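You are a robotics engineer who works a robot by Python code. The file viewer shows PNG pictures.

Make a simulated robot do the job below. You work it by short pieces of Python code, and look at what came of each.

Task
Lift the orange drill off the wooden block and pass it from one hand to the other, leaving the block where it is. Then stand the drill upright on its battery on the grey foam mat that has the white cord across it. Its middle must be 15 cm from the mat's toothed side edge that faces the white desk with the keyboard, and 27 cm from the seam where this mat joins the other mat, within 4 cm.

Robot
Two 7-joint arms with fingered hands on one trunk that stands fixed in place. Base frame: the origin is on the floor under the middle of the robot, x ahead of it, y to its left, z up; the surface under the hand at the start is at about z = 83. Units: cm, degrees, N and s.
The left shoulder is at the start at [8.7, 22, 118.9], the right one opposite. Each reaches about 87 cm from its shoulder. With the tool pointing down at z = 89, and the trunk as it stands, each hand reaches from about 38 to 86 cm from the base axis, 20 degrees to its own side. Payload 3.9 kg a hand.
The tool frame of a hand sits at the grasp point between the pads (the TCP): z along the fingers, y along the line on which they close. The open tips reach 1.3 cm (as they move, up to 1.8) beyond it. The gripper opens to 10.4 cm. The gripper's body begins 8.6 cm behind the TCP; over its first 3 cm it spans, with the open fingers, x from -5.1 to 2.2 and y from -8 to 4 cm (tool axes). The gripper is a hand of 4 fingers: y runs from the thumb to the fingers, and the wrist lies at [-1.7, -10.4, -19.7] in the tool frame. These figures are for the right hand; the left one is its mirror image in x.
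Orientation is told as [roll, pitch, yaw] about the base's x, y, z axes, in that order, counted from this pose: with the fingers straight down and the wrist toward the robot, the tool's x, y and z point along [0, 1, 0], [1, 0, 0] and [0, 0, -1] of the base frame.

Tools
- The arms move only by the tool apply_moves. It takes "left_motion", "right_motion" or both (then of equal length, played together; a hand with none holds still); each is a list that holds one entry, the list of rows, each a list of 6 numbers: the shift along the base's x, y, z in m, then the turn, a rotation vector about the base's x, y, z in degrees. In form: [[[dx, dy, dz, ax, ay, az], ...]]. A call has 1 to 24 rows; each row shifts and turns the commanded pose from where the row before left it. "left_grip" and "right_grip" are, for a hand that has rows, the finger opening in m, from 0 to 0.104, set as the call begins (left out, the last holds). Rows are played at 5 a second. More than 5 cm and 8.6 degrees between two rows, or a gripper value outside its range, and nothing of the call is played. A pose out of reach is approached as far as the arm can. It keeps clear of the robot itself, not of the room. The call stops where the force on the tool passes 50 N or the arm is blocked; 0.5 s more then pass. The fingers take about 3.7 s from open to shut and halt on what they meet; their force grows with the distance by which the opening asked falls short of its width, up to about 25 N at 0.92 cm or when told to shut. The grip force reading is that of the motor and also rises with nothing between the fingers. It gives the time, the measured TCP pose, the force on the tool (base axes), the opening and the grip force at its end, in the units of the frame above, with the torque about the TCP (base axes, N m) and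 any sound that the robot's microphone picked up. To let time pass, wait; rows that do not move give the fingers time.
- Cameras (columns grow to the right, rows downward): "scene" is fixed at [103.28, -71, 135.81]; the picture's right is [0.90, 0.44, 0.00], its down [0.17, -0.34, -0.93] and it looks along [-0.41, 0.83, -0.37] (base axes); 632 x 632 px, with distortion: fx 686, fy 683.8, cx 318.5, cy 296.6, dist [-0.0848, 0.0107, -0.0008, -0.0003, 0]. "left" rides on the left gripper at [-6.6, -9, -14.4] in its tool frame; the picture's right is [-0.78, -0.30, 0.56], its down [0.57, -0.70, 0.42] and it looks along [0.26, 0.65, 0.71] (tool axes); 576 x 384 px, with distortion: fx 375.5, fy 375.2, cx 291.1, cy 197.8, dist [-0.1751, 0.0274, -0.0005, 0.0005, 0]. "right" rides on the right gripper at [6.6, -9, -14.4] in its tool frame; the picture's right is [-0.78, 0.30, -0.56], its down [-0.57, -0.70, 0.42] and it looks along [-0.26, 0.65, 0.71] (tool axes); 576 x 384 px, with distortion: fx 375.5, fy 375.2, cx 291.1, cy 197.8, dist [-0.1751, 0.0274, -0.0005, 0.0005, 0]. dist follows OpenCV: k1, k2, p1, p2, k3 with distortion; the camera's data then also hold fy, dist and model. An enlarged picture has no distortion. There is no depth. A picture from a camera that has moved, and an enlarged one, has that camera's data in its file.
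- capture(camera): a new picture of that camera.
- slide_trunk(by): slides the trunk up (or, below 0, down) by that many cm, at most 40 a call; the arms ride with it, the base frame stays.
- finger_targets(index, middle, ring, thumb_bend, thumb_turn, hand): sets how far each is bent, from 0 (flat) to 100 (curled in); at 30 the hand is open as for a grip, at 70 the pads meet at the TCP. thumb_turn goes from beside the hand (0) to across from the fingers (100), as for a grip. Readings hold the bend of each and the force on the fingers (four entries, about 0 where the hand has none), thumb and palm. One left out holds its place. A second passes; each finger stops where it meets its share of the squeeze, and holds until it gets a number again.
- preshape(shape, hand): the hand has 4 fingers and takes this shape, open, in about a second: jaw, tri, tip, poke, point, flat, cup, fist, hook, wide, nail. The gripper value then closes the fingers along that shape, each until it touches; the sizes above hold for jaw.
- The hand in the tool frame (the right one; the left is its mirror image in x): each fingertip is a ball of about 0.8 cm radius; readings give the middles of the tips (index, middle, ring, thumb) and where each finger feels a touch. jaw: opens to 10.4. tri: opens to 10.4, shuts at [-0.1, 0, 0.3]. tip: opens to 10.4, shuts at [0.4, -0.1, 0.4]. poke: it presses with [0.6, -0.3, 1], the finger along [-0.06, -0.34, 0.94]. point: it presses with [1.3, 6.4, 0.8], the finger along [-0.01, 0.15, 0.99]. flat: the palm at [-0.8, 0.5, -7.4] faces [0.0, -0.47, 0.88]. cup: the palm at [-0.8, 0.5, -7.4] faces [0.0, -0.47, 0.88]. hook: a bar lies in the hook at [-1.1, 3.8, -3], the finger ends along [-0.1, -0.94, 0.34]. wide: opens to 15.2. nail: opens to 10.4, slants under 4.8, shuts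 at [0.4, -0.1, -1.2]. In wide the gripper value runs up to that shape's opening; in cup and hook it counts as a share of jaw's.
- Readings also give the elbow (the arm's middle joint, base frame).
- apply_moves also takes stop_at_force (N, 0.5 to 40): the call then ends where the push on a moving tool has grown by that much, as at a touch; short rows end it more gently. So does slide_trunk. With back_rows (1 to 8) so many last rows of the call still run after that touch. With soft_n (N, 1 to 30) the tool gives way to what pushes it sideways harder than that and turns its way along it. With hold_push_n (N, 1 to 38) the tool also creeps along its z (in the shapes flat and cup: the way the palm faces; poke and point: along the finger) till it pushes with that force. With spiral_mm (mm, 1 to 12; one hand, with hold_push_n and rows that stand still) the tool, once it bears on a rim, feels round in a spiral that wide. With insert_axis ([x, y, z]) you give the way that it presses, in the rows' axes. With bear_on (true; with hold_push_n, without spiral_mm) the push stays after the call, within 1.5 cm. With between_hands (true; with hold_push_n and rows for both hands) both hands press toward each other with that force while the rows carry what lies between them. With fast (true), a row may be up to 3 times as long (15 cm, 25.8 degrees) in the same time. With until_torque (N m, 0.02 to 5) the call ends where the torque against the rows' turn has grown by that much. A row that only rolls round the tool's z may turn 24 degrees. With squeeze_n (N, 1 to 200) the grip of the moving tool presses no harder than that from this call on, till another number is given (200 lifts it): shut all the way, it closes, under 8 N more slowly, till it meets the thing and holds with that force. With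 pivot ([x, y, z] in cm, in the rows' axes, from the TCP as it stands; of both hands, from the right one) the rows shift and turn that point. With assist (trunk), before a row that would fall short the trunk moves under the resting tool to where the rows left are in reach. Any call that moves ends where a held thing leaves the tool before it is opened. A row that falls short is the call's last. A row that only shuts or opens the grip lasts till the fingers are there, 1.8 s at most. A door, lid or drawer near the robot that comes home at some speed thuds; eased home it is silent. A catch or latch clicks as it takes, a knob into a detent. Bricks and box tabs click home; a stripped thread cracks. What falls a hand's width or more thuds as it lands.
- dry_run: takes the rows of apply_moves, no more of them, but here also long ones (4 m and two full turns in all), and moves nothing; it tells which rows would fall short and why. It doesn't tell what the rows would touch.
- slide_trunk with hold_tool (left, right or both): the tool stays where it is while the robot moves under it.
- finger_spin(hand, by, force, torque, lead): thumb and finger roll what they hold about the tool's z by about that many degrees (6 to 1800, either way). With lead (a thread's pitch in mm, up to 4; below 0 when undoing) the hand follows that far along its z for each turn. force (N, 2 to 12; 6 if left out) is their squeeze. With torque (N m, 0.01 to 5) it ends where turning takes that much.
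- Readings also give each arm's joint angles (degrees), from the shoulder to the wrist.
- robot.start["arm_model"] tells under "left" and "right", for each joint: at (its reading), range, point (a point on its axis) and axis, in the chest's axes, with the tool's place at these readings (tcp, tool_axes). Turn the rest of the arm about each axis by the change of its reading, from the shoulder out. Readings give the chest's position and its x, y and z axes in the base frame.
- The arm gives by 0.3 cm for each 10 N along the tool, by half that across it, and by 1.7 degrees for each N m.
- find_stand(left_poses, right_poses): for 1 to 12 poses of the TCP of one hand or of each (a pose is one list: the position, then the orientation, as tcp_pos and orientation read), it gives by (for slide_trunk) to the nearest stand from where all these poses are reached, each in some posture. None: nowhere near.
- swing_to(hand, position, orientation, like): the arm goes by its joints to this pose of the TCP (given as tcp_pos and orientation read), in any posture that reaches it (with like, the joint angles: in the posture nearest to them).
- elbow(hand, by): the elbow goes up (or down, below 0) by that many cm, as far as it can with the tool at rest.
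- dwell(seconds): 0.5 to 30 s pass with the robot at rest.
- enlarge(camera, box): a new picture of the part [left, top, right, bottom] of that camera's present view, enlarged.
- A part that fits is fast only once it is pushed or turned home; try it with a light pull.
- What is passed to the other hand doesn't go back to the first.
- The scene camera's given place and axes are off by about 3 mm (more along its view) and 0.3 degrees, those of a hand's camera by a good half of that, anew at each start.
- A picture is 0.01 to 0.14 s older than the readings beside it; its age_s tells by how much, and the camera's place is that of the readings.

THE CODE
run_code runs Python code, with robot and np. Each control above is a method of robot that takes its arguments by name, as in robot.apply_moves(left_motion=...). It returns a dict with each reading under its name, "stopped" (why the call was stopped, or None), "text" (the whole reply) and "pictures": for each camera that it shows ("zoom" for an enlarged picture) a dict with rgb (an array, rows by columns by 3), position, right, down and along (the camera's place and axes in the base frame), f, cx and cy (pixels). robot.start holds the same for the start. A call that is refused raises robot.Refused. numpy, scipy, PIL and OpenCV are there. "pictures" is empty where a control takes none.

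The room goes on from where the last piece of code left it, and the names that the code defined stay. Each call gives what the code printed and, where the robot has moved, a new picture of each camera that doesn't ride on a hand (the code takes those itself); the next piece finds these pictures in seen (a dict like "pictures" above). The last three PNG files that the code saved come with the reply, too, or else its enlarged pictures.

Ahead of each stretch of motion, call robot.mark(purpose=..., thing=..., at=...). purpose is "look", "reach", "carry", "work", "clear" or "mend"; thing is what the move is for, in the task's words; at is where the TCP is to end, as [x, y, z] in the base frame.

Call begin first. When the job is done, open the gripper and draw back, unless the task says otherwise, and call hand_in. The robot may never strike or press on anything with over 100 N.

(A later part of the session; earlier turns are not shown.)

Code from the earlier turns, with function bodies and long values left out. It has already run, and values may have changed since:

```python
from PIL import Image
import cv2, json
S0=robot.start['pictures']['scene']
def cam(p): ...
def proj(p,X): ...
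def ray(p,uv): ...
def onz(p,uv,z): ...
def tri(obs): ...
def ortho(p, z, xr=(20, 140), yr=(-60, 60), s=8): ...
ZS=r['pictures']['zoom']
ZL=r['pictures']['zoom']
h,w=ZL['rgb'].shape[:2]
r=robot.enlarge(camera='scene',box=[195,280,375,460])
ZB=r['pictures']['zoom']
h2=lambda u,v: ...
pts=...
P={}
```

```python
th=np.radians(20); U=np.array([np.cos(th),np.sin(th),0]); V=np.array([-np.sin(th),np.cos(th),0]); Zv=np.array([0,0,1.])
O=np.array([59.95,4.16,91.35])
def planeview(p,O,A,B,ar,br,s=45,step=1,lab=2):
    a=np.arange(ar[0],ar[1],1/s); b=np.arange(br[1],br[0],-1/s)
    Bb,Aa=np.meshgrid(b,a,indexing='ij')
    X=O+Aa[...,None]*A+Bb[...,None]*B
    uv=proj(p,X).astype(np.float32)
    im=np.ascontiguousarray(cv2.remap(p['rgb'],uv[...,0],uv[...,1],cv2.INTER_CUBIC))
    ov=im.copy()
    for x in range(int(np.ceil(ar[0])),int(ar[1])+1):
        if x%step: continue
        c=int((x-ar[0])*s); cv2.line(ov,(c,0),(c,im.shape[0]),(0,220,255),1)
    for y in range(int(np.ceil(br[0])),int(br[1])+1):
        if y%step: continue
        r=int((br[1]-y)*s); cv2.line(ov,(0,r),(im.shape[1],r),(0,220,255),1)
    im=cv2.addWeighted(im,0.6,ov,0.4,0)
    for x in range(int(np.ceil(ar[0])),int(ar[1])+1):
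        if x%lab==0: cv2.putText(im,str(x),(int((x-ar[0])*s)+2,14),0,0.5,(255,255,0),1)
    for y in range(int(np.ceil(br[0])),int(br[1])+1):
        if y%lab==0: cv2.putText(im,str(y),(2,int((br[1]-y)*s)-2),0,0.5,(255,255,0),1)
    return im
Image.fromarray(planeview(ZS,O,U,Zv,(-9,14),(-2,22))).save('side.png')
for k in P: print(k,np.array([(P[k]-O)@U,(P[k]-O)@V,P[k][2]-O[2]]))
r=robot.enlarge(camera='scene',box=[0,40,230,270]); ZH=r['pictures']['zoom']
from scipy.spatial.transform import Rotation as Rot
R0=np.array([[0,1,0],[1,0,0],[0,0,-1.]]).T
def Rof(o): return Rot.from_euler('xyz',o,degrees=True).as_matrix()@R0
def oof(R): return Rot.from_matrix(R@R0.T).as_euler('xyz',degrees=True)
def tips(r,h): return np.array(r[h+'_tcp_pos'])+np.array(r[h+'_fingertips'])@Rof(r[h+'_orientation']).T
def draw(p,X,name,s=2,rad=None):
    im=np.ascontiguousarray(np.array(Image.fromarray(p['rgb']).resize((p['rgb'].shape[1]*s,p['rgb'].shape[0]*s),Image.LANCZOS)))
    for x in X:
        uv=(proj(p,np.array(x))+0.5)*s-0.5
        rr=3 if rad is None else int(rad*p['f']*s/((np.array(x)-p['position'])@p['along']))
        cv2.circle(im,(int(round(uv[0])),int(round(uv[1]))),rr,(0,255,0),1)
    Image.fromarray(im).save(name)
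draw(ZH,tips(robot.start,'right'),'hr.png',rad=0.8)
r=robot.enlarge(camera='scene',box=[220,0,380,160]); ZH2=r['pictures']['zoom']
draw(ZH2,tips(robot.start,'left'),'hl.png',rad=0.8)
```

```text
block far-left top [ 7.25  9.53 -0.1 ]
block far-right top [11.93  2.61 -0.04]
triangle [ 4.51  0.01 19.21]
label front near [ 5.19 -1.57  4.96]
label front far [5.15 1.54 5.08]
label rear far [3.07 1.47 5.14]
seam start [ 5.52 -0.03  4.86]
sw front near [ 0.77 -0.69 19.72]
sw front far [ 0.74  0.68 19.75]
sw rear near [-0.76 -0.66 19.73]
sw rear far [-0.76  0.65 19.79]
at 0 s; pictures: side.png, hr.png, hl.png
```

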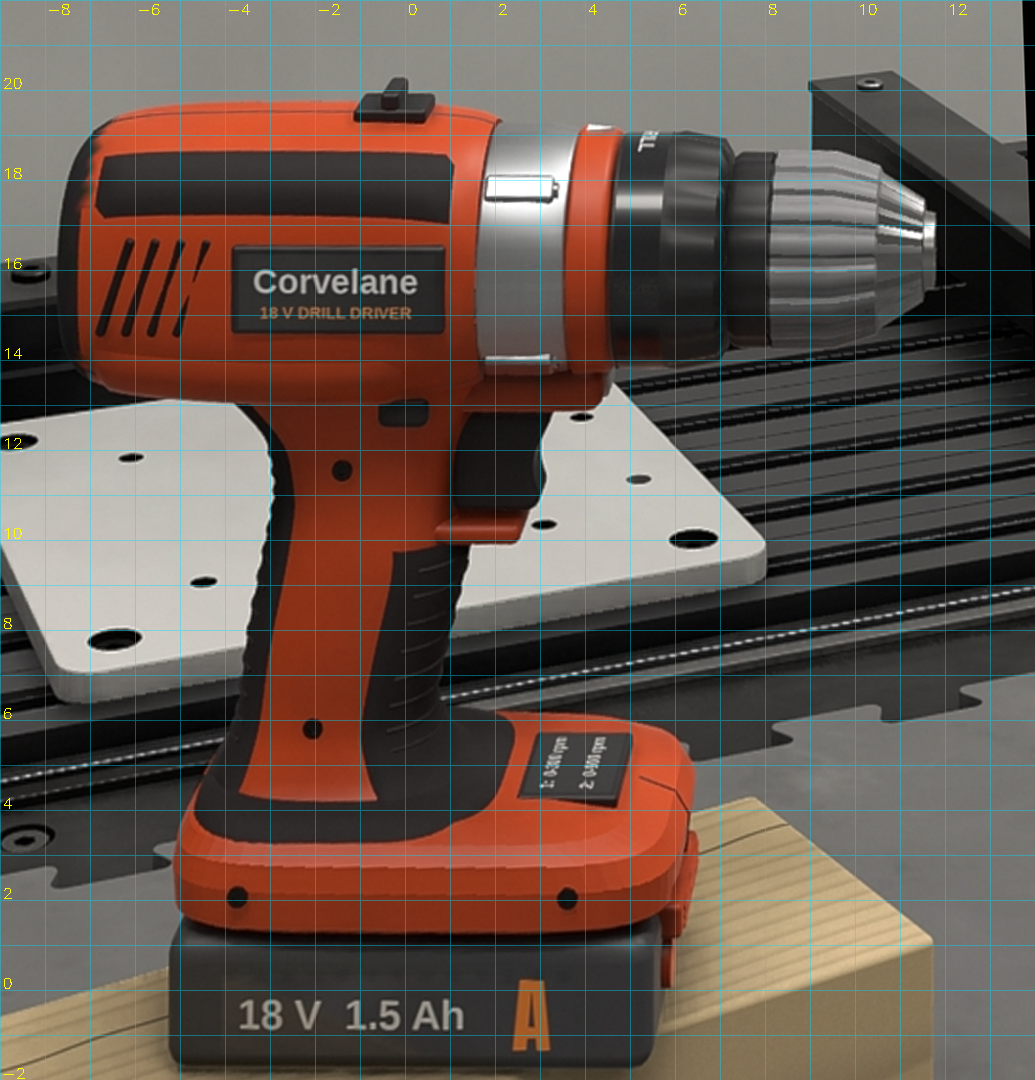

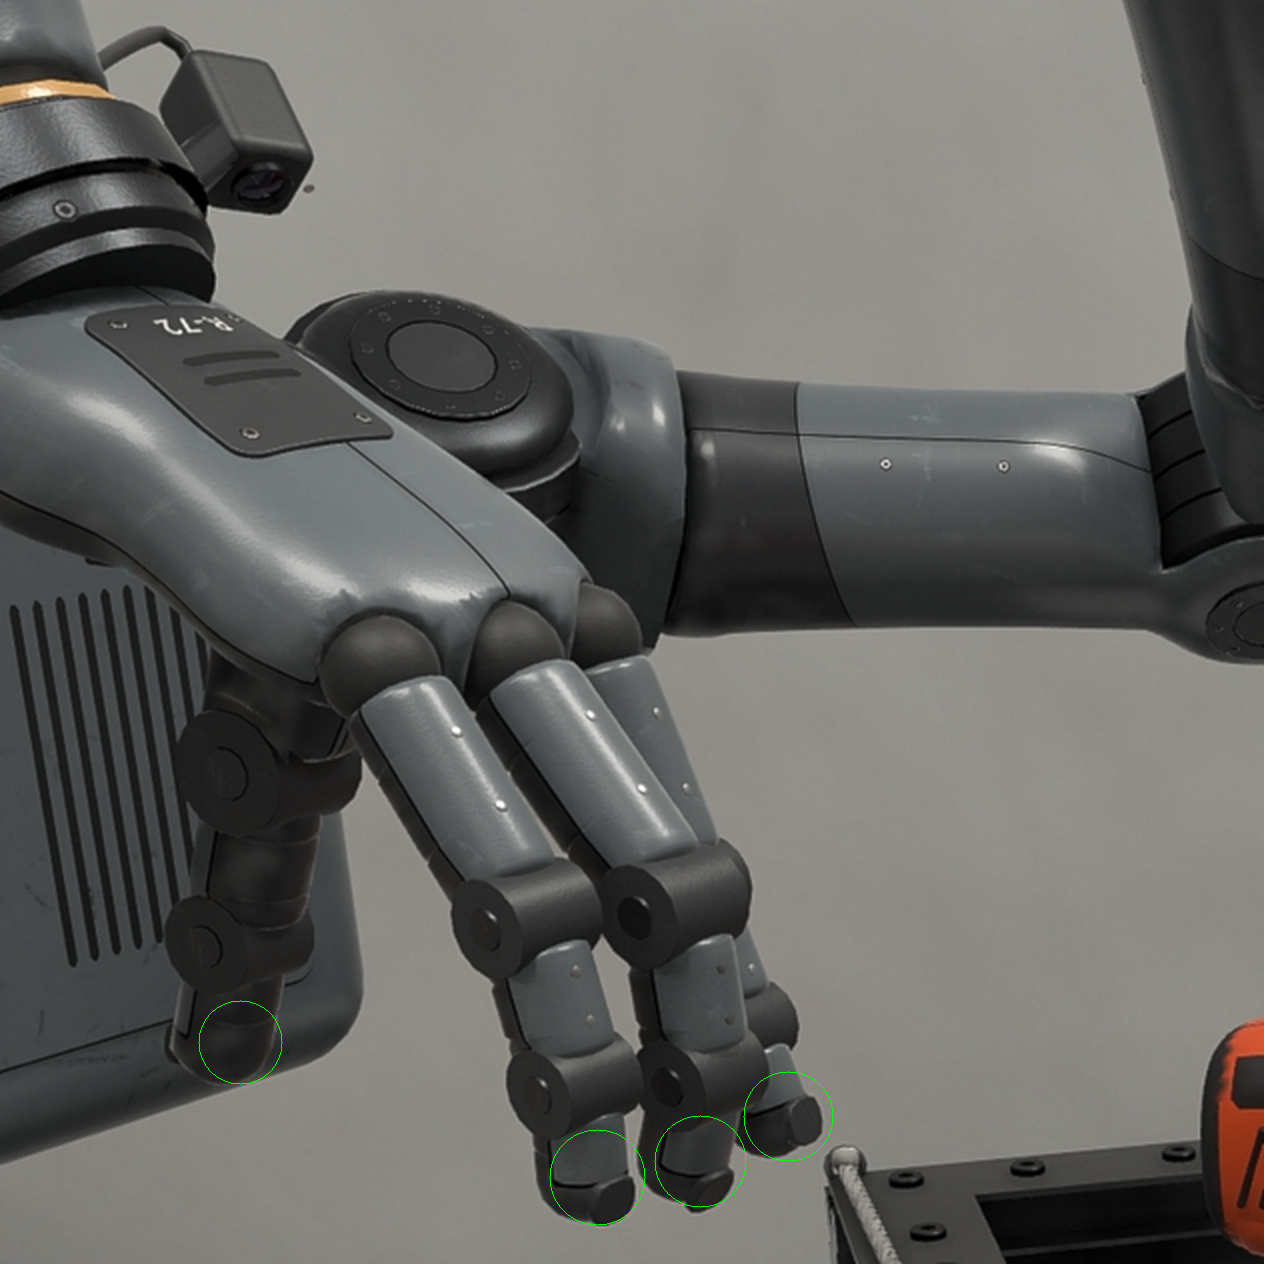

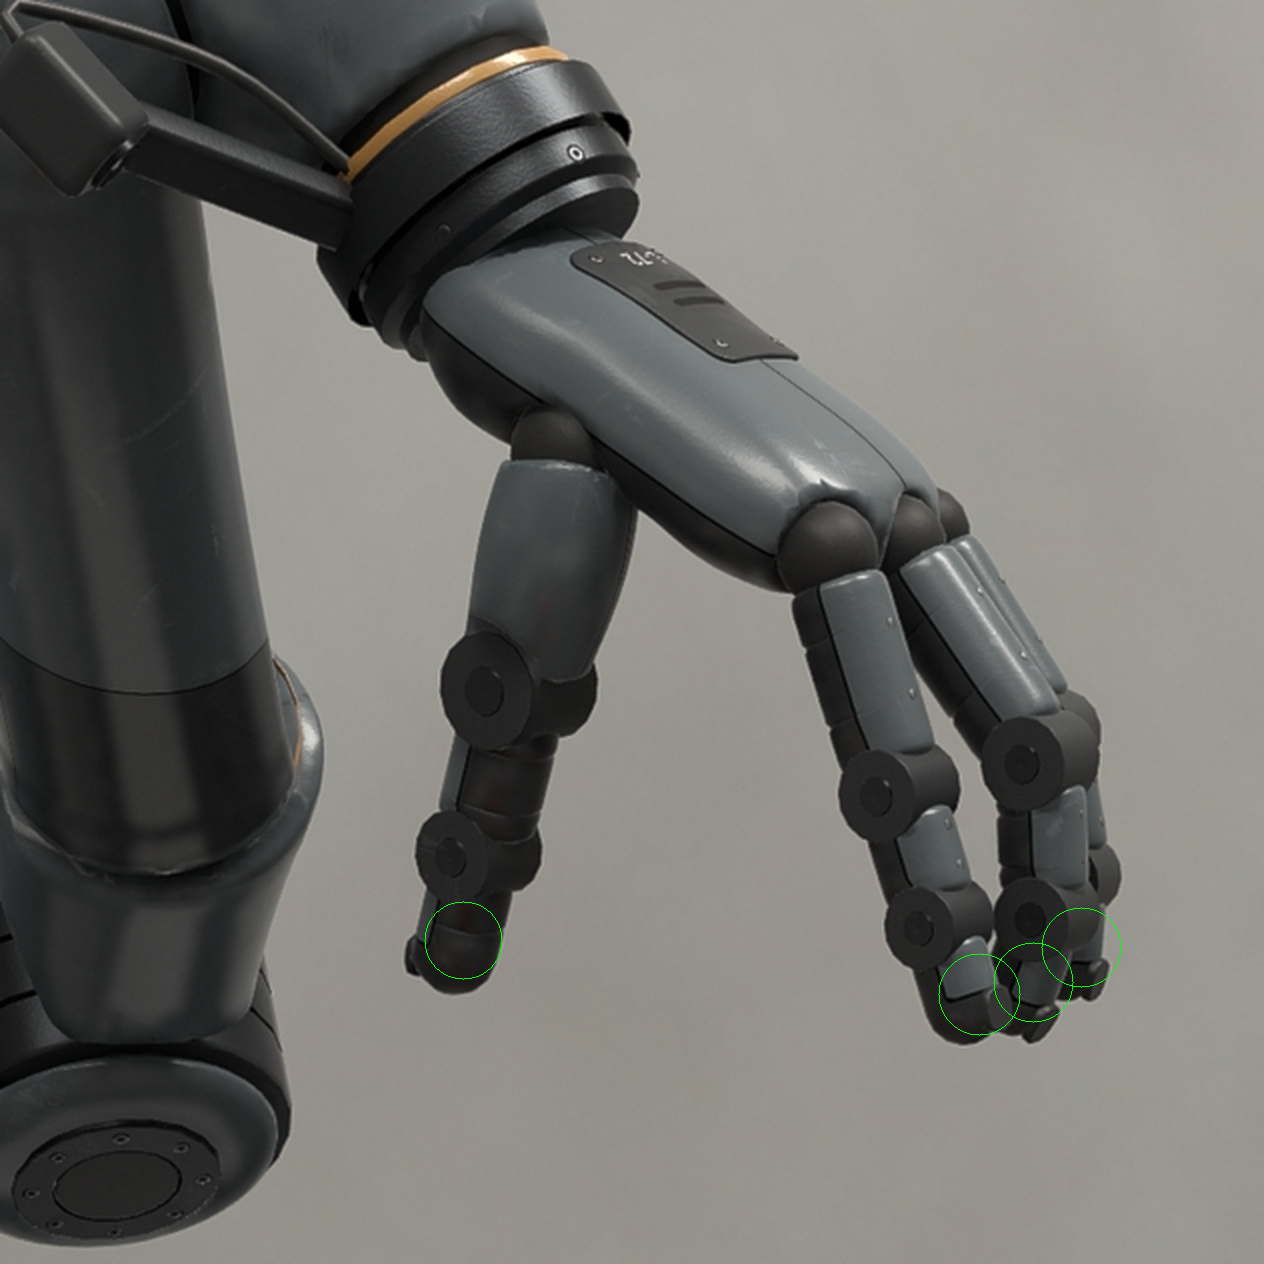

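```python
def mirror(p):
    q=dict(p); M=np.eye(3)-2*np.outer(V,V)
    q['position']=O+M@(p['position']-O)
    for k in('right','down','along'): q[k]=M@p[k]
    return q
ZLm=mirror(ZL)
loc=lambda X:np.array([(X-O)@U,(X-O)@V,X[2]-O[2]])
for k,(a,b) in {'label top front':((576,300),(901,315)),'label bot front':((576,396),(899,356)),'label top rear':((330,293),(1132,392)),'label bot rear':((333,388),(1122,436)),
  'strip top front':((580,200),(930,237)),'strip bot front':((579,275),(908,296)),'screw upper':((463,542),(1034,426)),'screw lower':((439,811),(1046,525)),
  'foot screw f':((724,996),(806,518)),'foot screw r':((363,977),(1044,633)),'fr switch':((530,484),(940,412))}.items():
    X,e=tri([(ZS,h2(*a)),(ZLm,h2(*b))]); print(k,loc(X),np.array(e))
r=robot.enlarge(camera='scene',box=[330,330,632,632]); ZE=r['pictures']['zoom']
r=robot.enlarge(camera='right',box=[0,0,300,260]); ZR=r['pictures']['zoom']
Image.fromarray(ortho(S0,83,xr=(55,112),yr=(-36,46),s=15)).save('o_s.png')
Image.fromarray(ortho(ZR,83,xr=(55,112),yr=(-36,46),s=15)).save('o_r.png')
```

```text
label top front [ 1.56 -2.94 17.6 ] [0.19 0.19]
label bot front [ 1.58 -3.03 15.8 ] [0.23 0.23]
label top rear [-2.95 -2.95 17.58] [0.24 0.24]
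label bot rear [-2.97 -3.   15.75] [0.23 0.23]
strip top front [ 1.54 -1.87 19.21] [0.24 0.24]
strip bot front [ 1.58 -2.65 17.99] [0.19 0.19]
screw upper [-0.82 -1.88 12.37] [0.24 0.24]
screw lower [-1.41 -1.85  6.76] [0.29 0.29]
foot screw f [ 4.39 -3.8   4.06] [0.3 0.3]
foot screw r [-2.61 -3.79  4.05] [0.29 0.29]
fr switch [ 0.64 -3.14 14.03] [0.16 0.16]
at 0 s; pictures: o_s.png, o_r.png
```

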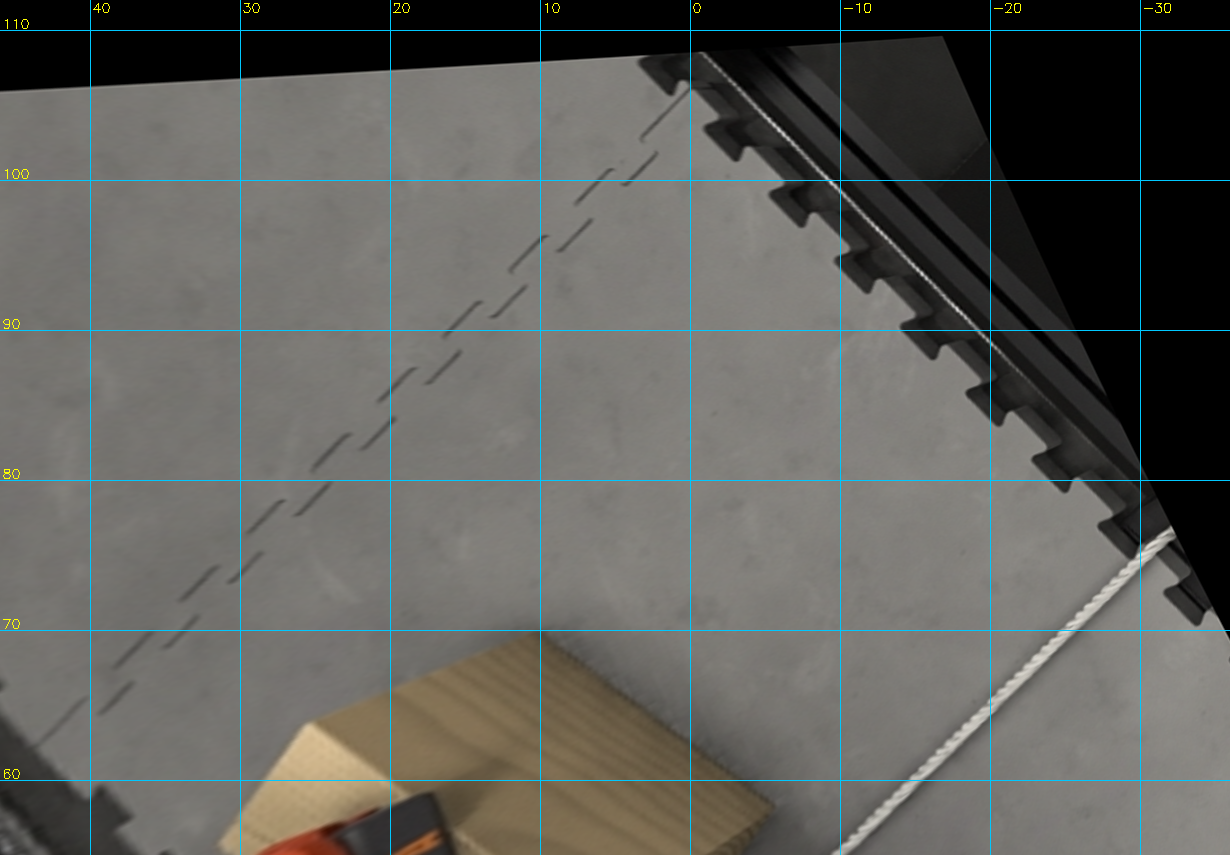

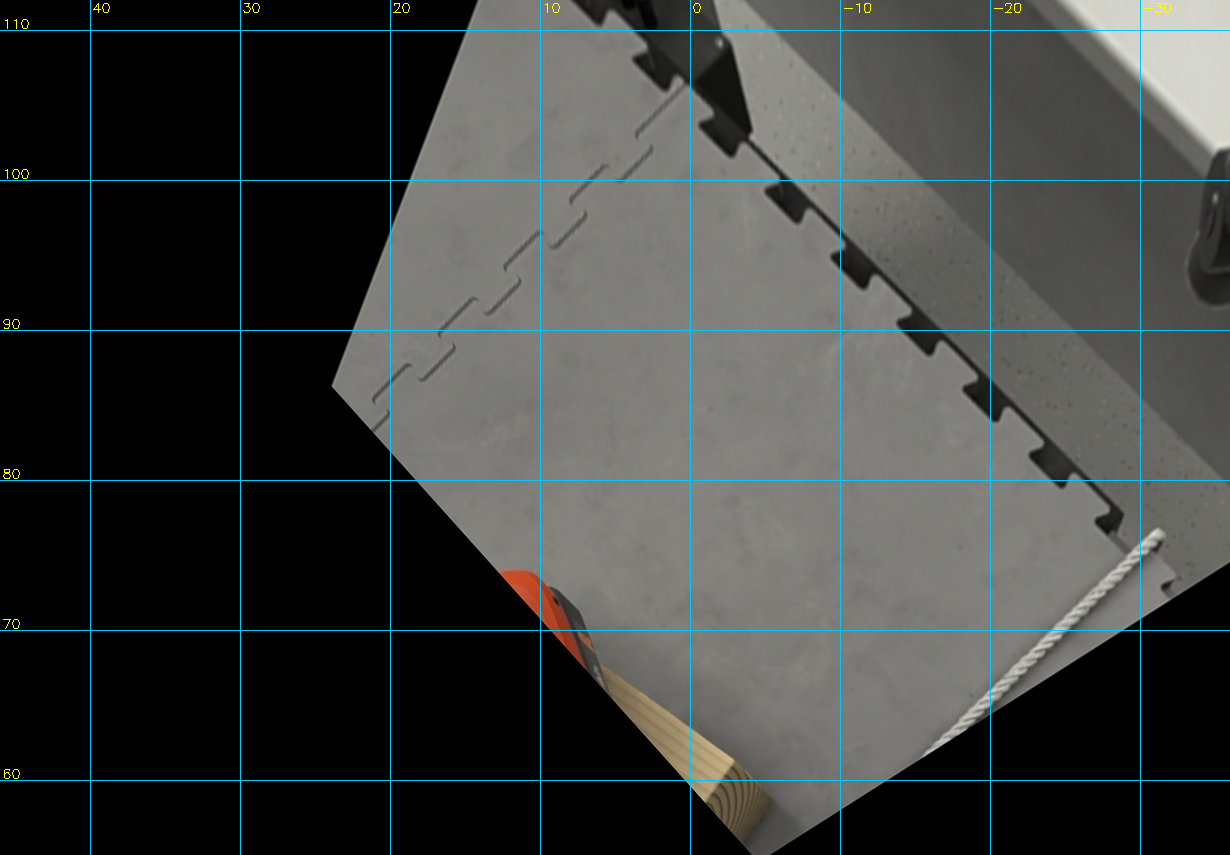

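```python
def Rz(a): return Rot.from_euler('z',a,degrees=True).as_matrix()
def Ry(a): return Rot.from_euler('y',a,degrees=True).as_matrix()
def rv(Ra,Rb): return Rot.from_matrix(Rb@Ra.T).as_rotvec(degrees=True)
# grasps in the drill's frame (u,v,w)
GLp=np.array([-0.3,0,16.0]); GLR=np.array([[1,0,0],[0,-1,0],[0,0,-1.]]).T
GRp=np.array([-1.1,0,10.0]); GRR=Ry(4)@np.array([[0,0,1],[0,-1,0],[1,0,0.]]).T
def at(D,g,R): return D[0]+D[1]@g, D[1]@R
D0=(O,Rz(20))
TGT=np.array([75.9,-8.7,83.0])
def longrows(ps): return [[list((b[0]-a[0])/100)+list(rv(a[1],b[1])) for a,b in zip(ps[:-1],ps[1:])]]
def pose(r,h): return np.array(r[h+'_tcp_pos'],float),Rof(r[h+'_orientation'])
L0=pose(robot.start,'left'); Rr0=pose(robot.start,'right')
for hh,hp in[(55,55),(50,50),(65,60)]:
    DH=(np.array([64,-3,97.]),Rz(hh)); DP=(TGT-Rz(hp)@[1.2,0,0],Rz(hp))
    Ls=[L0,at(D0,GLp+[0,0,9],GLR),at(D0,GLp,GLR),at(D0,GLp+[0,0,5],GLR),at(DH,GLp,GLR),at(DH,GLp,GLR),at(DH,GLp+[0,0,10],GLR),at(DH,GLp+[0,15,12],GLR),at(DH,GLp+[0,15,12],GLR),at(DH,GLp+[0,15,12],GLR)]
    Rs=[Rr0,Rr0,Rr0,Rr0,at(DH,GRp+[-11,0,0],GRR),at(DH,GRp,GRR),at(DH,GRp,GRR),at(DP,GRp+[0,0,12],GRR),at(DP,GRp,GRR),at(DP,GRp+[-11,0,1],GRR)]
    r=robot.dry_run(left_motion=longrows(Ls),right_motion=longrows(Rs))
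    print(hh,r['text']); print([ (p.round(1),oof(R).round(0)) for p,R in Rs[4:]])
print(r.keys())
```

```text
55 every row is in reach
left fingertips at the last pose, as now bent (base frame): [[55.7, 1.0, 124.7], [57.1, 2.9, 124.6], [58.5, 4.8, 125.0], [46.7, 8.9, 124.9]]
right fingertips at the last pose, as now bent (base frame): [[73.3, -22.6, 95.2], [73.3, -22.7, 92.9], [72.9, -23.1, 90.5], [63.4, -16.0, 94.0]]
[(array([ 57.1, -12.9, 107. ]), array([ 86.,   0., -35.])), (array([ 63.4,  -3.9, 107. ]), array([ 86.,   0., -35.])), (array([ 63.4,  -3.9, 107. ]), array([ 86.,   0., -35.])), (array([ 74.6, -10.6, 105. ]), array([ 86.,   0., -35.])), (array([ 74.6, -10.6,  93. ]), array([ 86.,   0., -35.])), (array([ 68.3, -19.6,  94. ]), array([ 86.,   0., -35.]))]
50 right hand would fall short: row 5, 6 (row 5: the arm would meet the robot's body; short by 0.6 cm and 0.0 degrees; another posture of the arm reaches the last pose; with assist the robot looks for a place from which the rows are in reach)
left fingertips at the last pose, as now bent (base frame): [[56.1, 1.7, 124.7], [57.6, 3.4, 124.6], [59.2, 5.3, 125.0], [47.8, 10.3, 124.9]]
right fingertips at the last pose, as now bent (base frame): [[72.1, -22.4, 95.2], [72.1, -22.5, 92.9], [71.7, -22.8, 90.5], [62.8, -14.9, 94.0]]
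[(array([ 56.2, -12.3, 107. ]), array([ 86.,   0., -40.])), (array([ 63.3,  -3.8, 107. ]), array([ 86.,   0., -40.])), (array([ 63.3,  -3.8, 107. ]), array([ 86.,   0., -40.])), (array([ 74.4, -10.5, 105. ]), array([ 86.,   0., -40.])), (array([ 74.4, -10.5,  93. ]), array([ 86.,   0., -40.])), (array([ 67.4, -18.9,  94. ]), array([ 86.,   0., -40.]))]
65 every row is in reach
left fingertips at the last pose, as now bent (base frame): [[55.2, -0.5, 124.7], [56.2, 1.6, 124.6], [57.2, 3.7, 125.0], [44.9, 5.7, 124.9]]
right fingertips at the last pose, as now bent (base frame): [[74.5, -22.8, 95.2], [74.6, -22.9, 92.9], [74.2, -23.4, 90.5], [64.0, -17.1, 94.0]]
[(array([ 58.9, -14. , 107. ]), array([ 86.,   0., -25.])), (array([ 63.5,  -4. , 107. ]), array([ 86.,   0., -25.])), (array([ 63.5,  -4. , 107. ]), array([ 86.,   0., -25.])), (array([ 74.8, -10.7, 105. ]), array([ 86.,   0., -30.])), (array([ 74.8, -10.7,  93. ]), array([ 86.,   0., -30.])), (array([ 69.3, -20.2,  94. ]), array([ 86.,   0., -30.]))]
dict_keys(['stopped', 'text', 'every row is in reach', 'left fingertips at the last pose, as now bent (base frame)', 'right fingertips at the last pose, as now bent (base frame)', 'pictures'])
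at 0 s; pictures: scene
```

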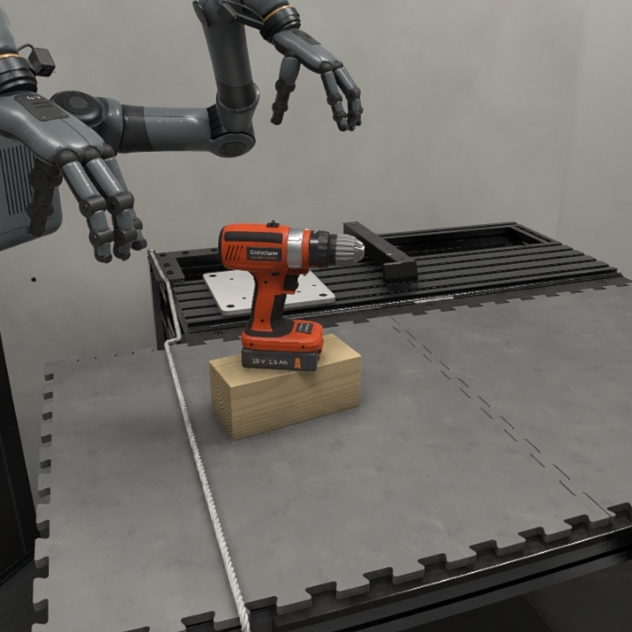

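```python
from math import comb
def bez(Ps,t):
    n=len(Ps)-1; return sum(comb(n,i)*(1-t)**(n-i)*t**i*np.asarray(p,float) for i,p in enumerate(Ps))
def ss(t): t=np.clip(t,0,1); return t*t*(3-2*t)
def ease(t,k=0.7): return k*ss(t)+(1-k)*np.clip(t,0,1)
def slerp(Ra,Rb,t): return Rot.from_rotvec(rv(Ra,Rb)*t,degrees=True).as_matrix()@Ra
def path(Ps,Ra,Rb,n,r0=0,r1=1):
    tt=np.linspace(0,1,400); C=np.array([bez(Ps,t) for t in tt]); s=np.r_[0,np.cumsum(np.linalg.norm(np.diff(C,axis=0),axis=1))]; s=s/max(s[-1],1e-9)
    return [(bez(Ps,np.interp(ease(i/n),s,tt)),slerp(Ra,Rb,ease((i/n-r0)/(r1-r0),0.5))) for i in range(n+1)]
def chk(rows):
    a=np.array(rows[0]); return len(a),np.linalg.norm(a[:,:3],axis=1).max()*100,np.linalg.norm(a[:,3:],axis=1).max()
def show(r,hs=('left','right')):
    print('stopped',r['stopped'],'t',r.get('t'))
    for k,v in r.items():
        if k in('text','pictures','stopped','t','chest axes'): continue
        if any(k.startswith(h) for h in hs) or not k.startswith(('left','right')): print(' ',k,v)
gp,gR=at(D0,GLp,GLR)
ps=path([L0[0],[gp[0],gp[1],122],[gp[0],gp[1],121],[gp[0],gp[1],119],gp],L0[1],gR,18,0,0.65)
for p,R in ps:
    T=p+np.array(robot.start['left_fingertips'])@R.T
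    print(loc(p),loc(T[0]),loc(T[2]),loc(T[3]))
rows=longrows(ps); print(chk(rows))
d=robot.dry_run(left_motion=rows); print(d['text'])
mind=min(np.hypot(loc(t)[1],loc(t)[2]-16.6) for p,R in ps for t in p+np.array(robot.start['left_fingertips'])@R.T)
print('min tip distance to head axis',mind)
if mind>5.3 and 'every row' in d['text'] and chk(rows)[2]<8.6:
    robot.mark(purpose='reach',thing='orange drill',at=[float(x) for x in gp])
    r=robot.apply_moves(left_motion=rows,left_grip=0.104); show(r,('left',))
    ZS1=robot.enlarge(camera='scene',box=[170,130,410,390])['pictures']['zoom']
    draw(ZS1,tips(r,'left'),'a.png',rad=0.8)
    Lc=robot.capture(camera='left')['pictures']['left']; draw(Lc,tips(r,'left'),'b.png',rad=0.8)
```

```text
[ 2.7  20.4  30.59] [ 7.84 17.26 30.27] [ 9.56 21.66 30.6 ] [-3.01 22.45 30.45]
[ 2.59 19.66 30.59] [ 7.52 16.2  30.27] [ 9.52 20.47 30.6 ] [-2.97 22.08 30.45]
[ 2.43 18.55 30.59] [ 7.03 14.67 30.27] [ 9.4  18.76 30.6 ] [-2.91 21.45 30.45]
[ 2.22 17.12 30.59] [ 6.39 12.78 30.26] [ 9.17 16.59 30.6 ] [-2.78 20.56 30.45]
[ 1.96 15.4  30.58] [ 5.6  10.6  30.25] [ 8.81 14.07 30.58] [-2.6  19.41 30.44]
[ 1.68 13.46 30.55] [ 4.68  8.24 30.23] [ 8.3  11.27 30.56] [-2.34 18.01 30.41]
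[ 1.37 11.33 30.5 ] [ 3.66  5.77 30.18] [ 7.65  8.3  30.5 ] [-2.03 16.36 30.36]
[ 1.03  9.06 30.41] [ 2.59  3.25 30.09] [ 6.87  5.25 30.41] [-1.68 14.49 30.27]
[ 0.69  6.71 30.25] [ 1.51  0.74 29.92] [ 6.    2.2  30.25] [-1.34 12.43 30.11]
[ 0.34  4.32 29.92] [ 0.48 -1.7  29.6 ] [ 5.1  -0.77 29.92] [-1.02 10.24 29.79]
[ 0.    2.04 29.18] [-0.46 -3.96 28.86] [ 4.24 -3.5  29.18] [-0.76  8.06 29.04]
[-0.22  0.54 27.41] [-1.17 -5.41 27.09] [ 3.55 -5.33 27.41] [-0.49  6.6  27.27]
[-0.28  0.12 25.16] [-1.48 -5.78 24.84] [ 3.24 -5.9  25.16] [-0.29  6.19 25.02]
[-0.3   0.03 23.01] [-1.5  -5.87 22.69] [ 3.22 -5.99 23.01] [-0.31  6.1  22.87]
[-0.3   0.01 21.05] [-1.5  -5.89 20.73] [ 3.22 -6.01 21.05] [-0.31  6.08 20.91]
[-0.3   0.   19.32] [-1.5 -5.9 19. ] [ 3.22 -6.02 19.32] [-0.31  6.07 19.18]
[-0.3   0.   17.87] [-1.5  -5.9  17.55] [ 3.22 -6.02 17.87] [-0.31  6.07 17.73]
[-0.3   0.   16.75] [-1.5  -5.9  16.43] [ 3.22 -6.02 16.75] [-0.31  6.07 16.61]
[-0.3 -0.  16. ] [-1.5  -5.9  15.68] [ 3.22 -6.02 16.  ] [-0.31  6.07 15.86]
(18, np.float64(2.4330133211349123), np.float64(7.462315751980779))
every row is in reach
left fingertips at the last pose, as now bent (base frame): [[60.6, -1.8, 107.0], [62.8, -1.1, 106.9], [65.0, -0.3, 107.3], [57.7, 9.8, 107.2]]
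min tip distance to head axis 5.902566709641718
stopped None t 4.0
  left_tcp_pos [59.76, 4.09, 107.41]
  left_orientation [-0.2, 0.0, -69.9]
  left_force [-0.5, 0.3, 0.4]
  left_torque [-0.02, 0.0, 0.03]
  left_opening 10.38
  left_grip_force 0.2
  left_shape jaw
  left_bend [30.0, 30.0, 30.0, 30.0, 98.0]
  left_finger forces [0.1, 0.0, 0.0, 0.0, 0.1, 0.0]
  left_fingertips [[-1.2, 5.9, 0.32], [1.13, 6.02, 0.38], [3.52, 6.02, 0.0], [-0.01, -6.07, 0.14]]
  left_joint angles [60.2, 40.1, -31.7, 98.5, 81.4, -84.4, -11.5]
  left_elbow [33.92, 34.91, 111.3]
  left joints allow a turn about the tool's z of [80.0, -200.0]
  trunk travel left (down, up) [-63.3, 30.7]
  chest position [0.07, 0.05, 118.16]
at 4 s; pictures: scene, a.png, b.png
```

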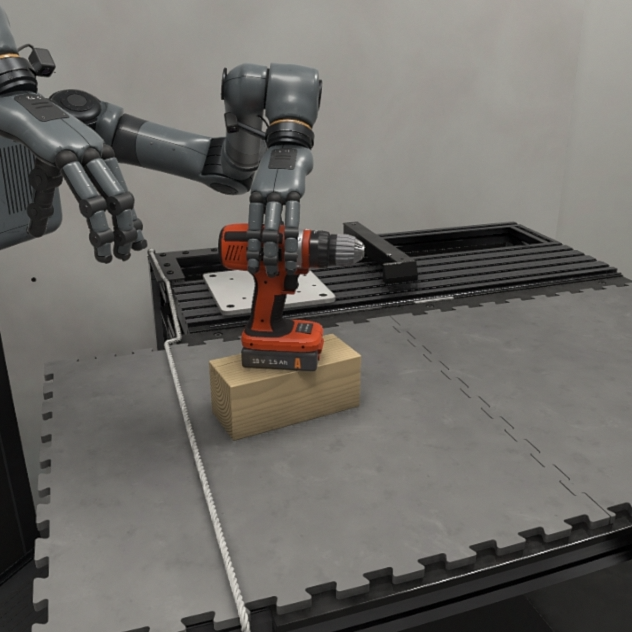

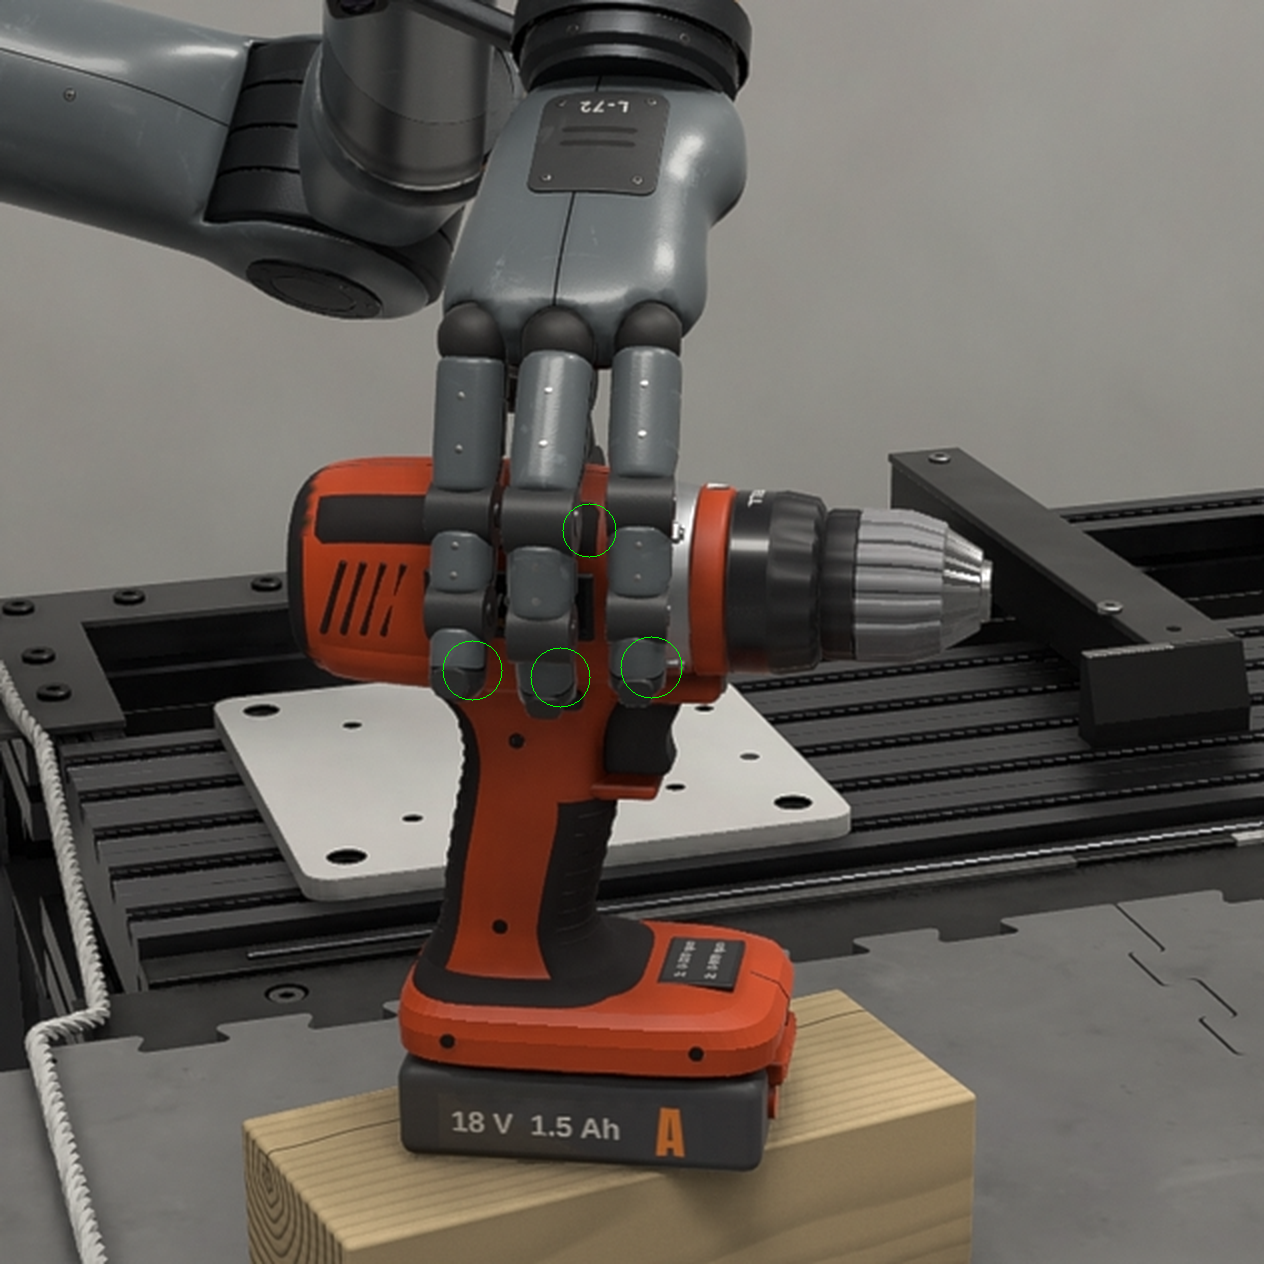

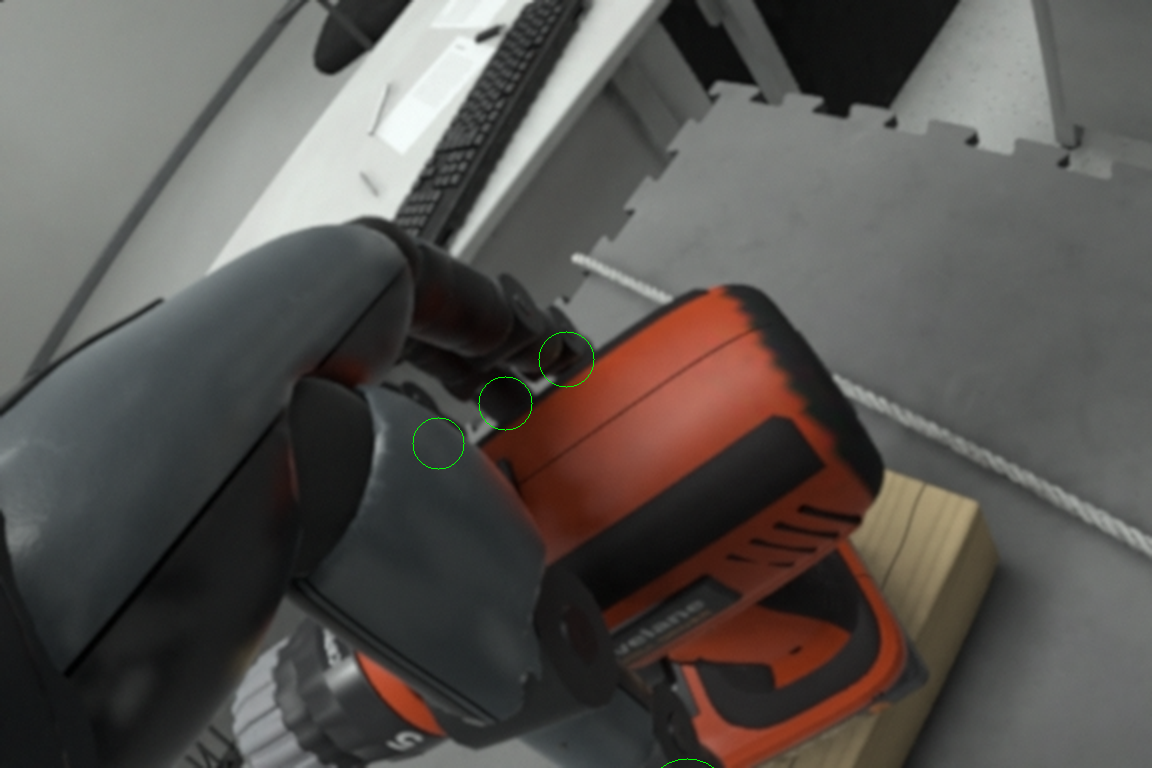

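```python
for k,(a,b) in {'label top rear':((710,576),(1132,392)),'label bot rear':((738,601),(1122,436)),'screw lower':((795,651),(1046,525))}.items():
    X,e=tri([(Lc,h2(*a)),(ZL,h2(*b))]); print(k,loc(X),np.array(e))
for uv in[(530,478),(600,428),(700,360)]: print(loc(onz(Lc,h2(*uv),O[2]+19.6)))
Lc_pre=Lc; rL_pre=r
ZLpre=robot.enlarge(camera='left',box=[220,130,520,384])['pictures']['zoom']
draw(ZLpre,[],'b.png')
```

```text
label top rear [-2.37  1.81 15.43] [0.11 0.11]
label bot rear [-2.65  2.59 15.08] [0.03 0.03]
screw lower [-0.92  1.09  5.06] [0.09 0.09]
[-1.15  0.08 19.6 ]
[-2.92  0.07 19.6 ]
[-5.24  0.13 19.6 ]
at 4 s; pictures: b.png
```

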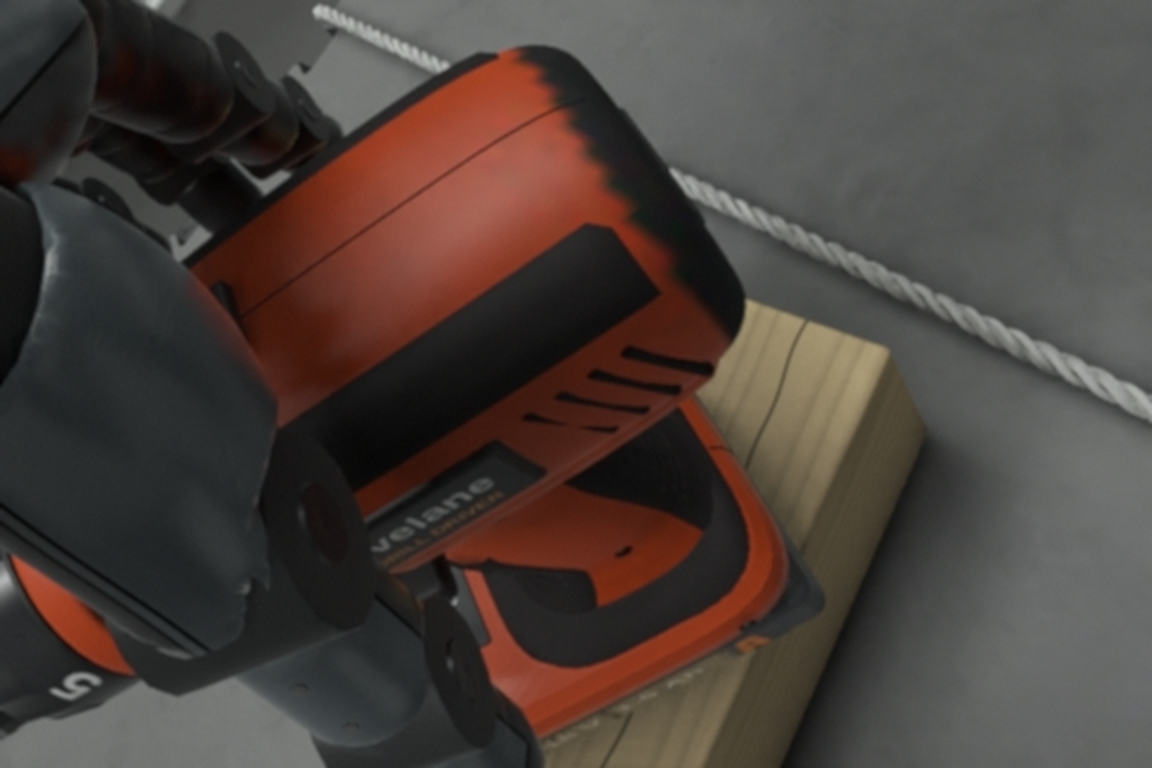

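```python
Z=[0,0,0,0,0,0]
r=robot.apply_moves(left_motion=[[Z]*4],left_grip=0.04); show(r,('left',))
ZS1=robot.enlarge(camera='scene',box=[200,205,380,385])['pictures']['zoom']
draw(ZS1,tips(r,'left'),'a.png',rad=0.8)
Lc=robot.enlarge(camera='left',box=[220,130,520,384])['pictures']['zoom']; draw(Lc,tips(r,'left'),'b.png',rad=0.8)
```

```text
stopped None t 6.5
  left_tcp_pos [59.77, 4.04, 107.38]
  left_orientation [-0.2, -0.1, -69.9]
  left_force [0.3, -1.7, 0.3]
  left_mean force [0.08, -0.67, 0.1]
  left_torque [-0.06, -0.04, 0.01]
  left_opening 4.55
  left_grip_force 13.8
  left_shape jaw
  left_bend [52.0, 52.0, 53.0, 53.0, 100.0]
  left_finger forces [8.6, 5.7, 1.8, 0.1, 14.8, 0.0]
  left_fingertips [[-1.02, 3.09, 0.37], [1.06, 2.99, 0.42], [3.24, 3.04, 0.03], [0.0, -3.38, 0.24]]
  left_touch [[-0.86, 2.6, 0.29], [1.13, 2.57, 0.19], [3.25, 2.38, -0.01], [-0.01, -2.87, 0.17]]
  left_joint angles [60.1, 40.1, -31.7, 98.6, 81.4, -84.3, -11.5]
  left_elbow [33.54, 34.91, 111.25]
  left joints allow a turn about the tool's z of [80.0, -200.0]
  trunk travel left (down, up) [-63.3, 30.7]
  chest position [0.08, 0.01, 118.16]
at 6 s; pictures: scene, a.png, b.png
```

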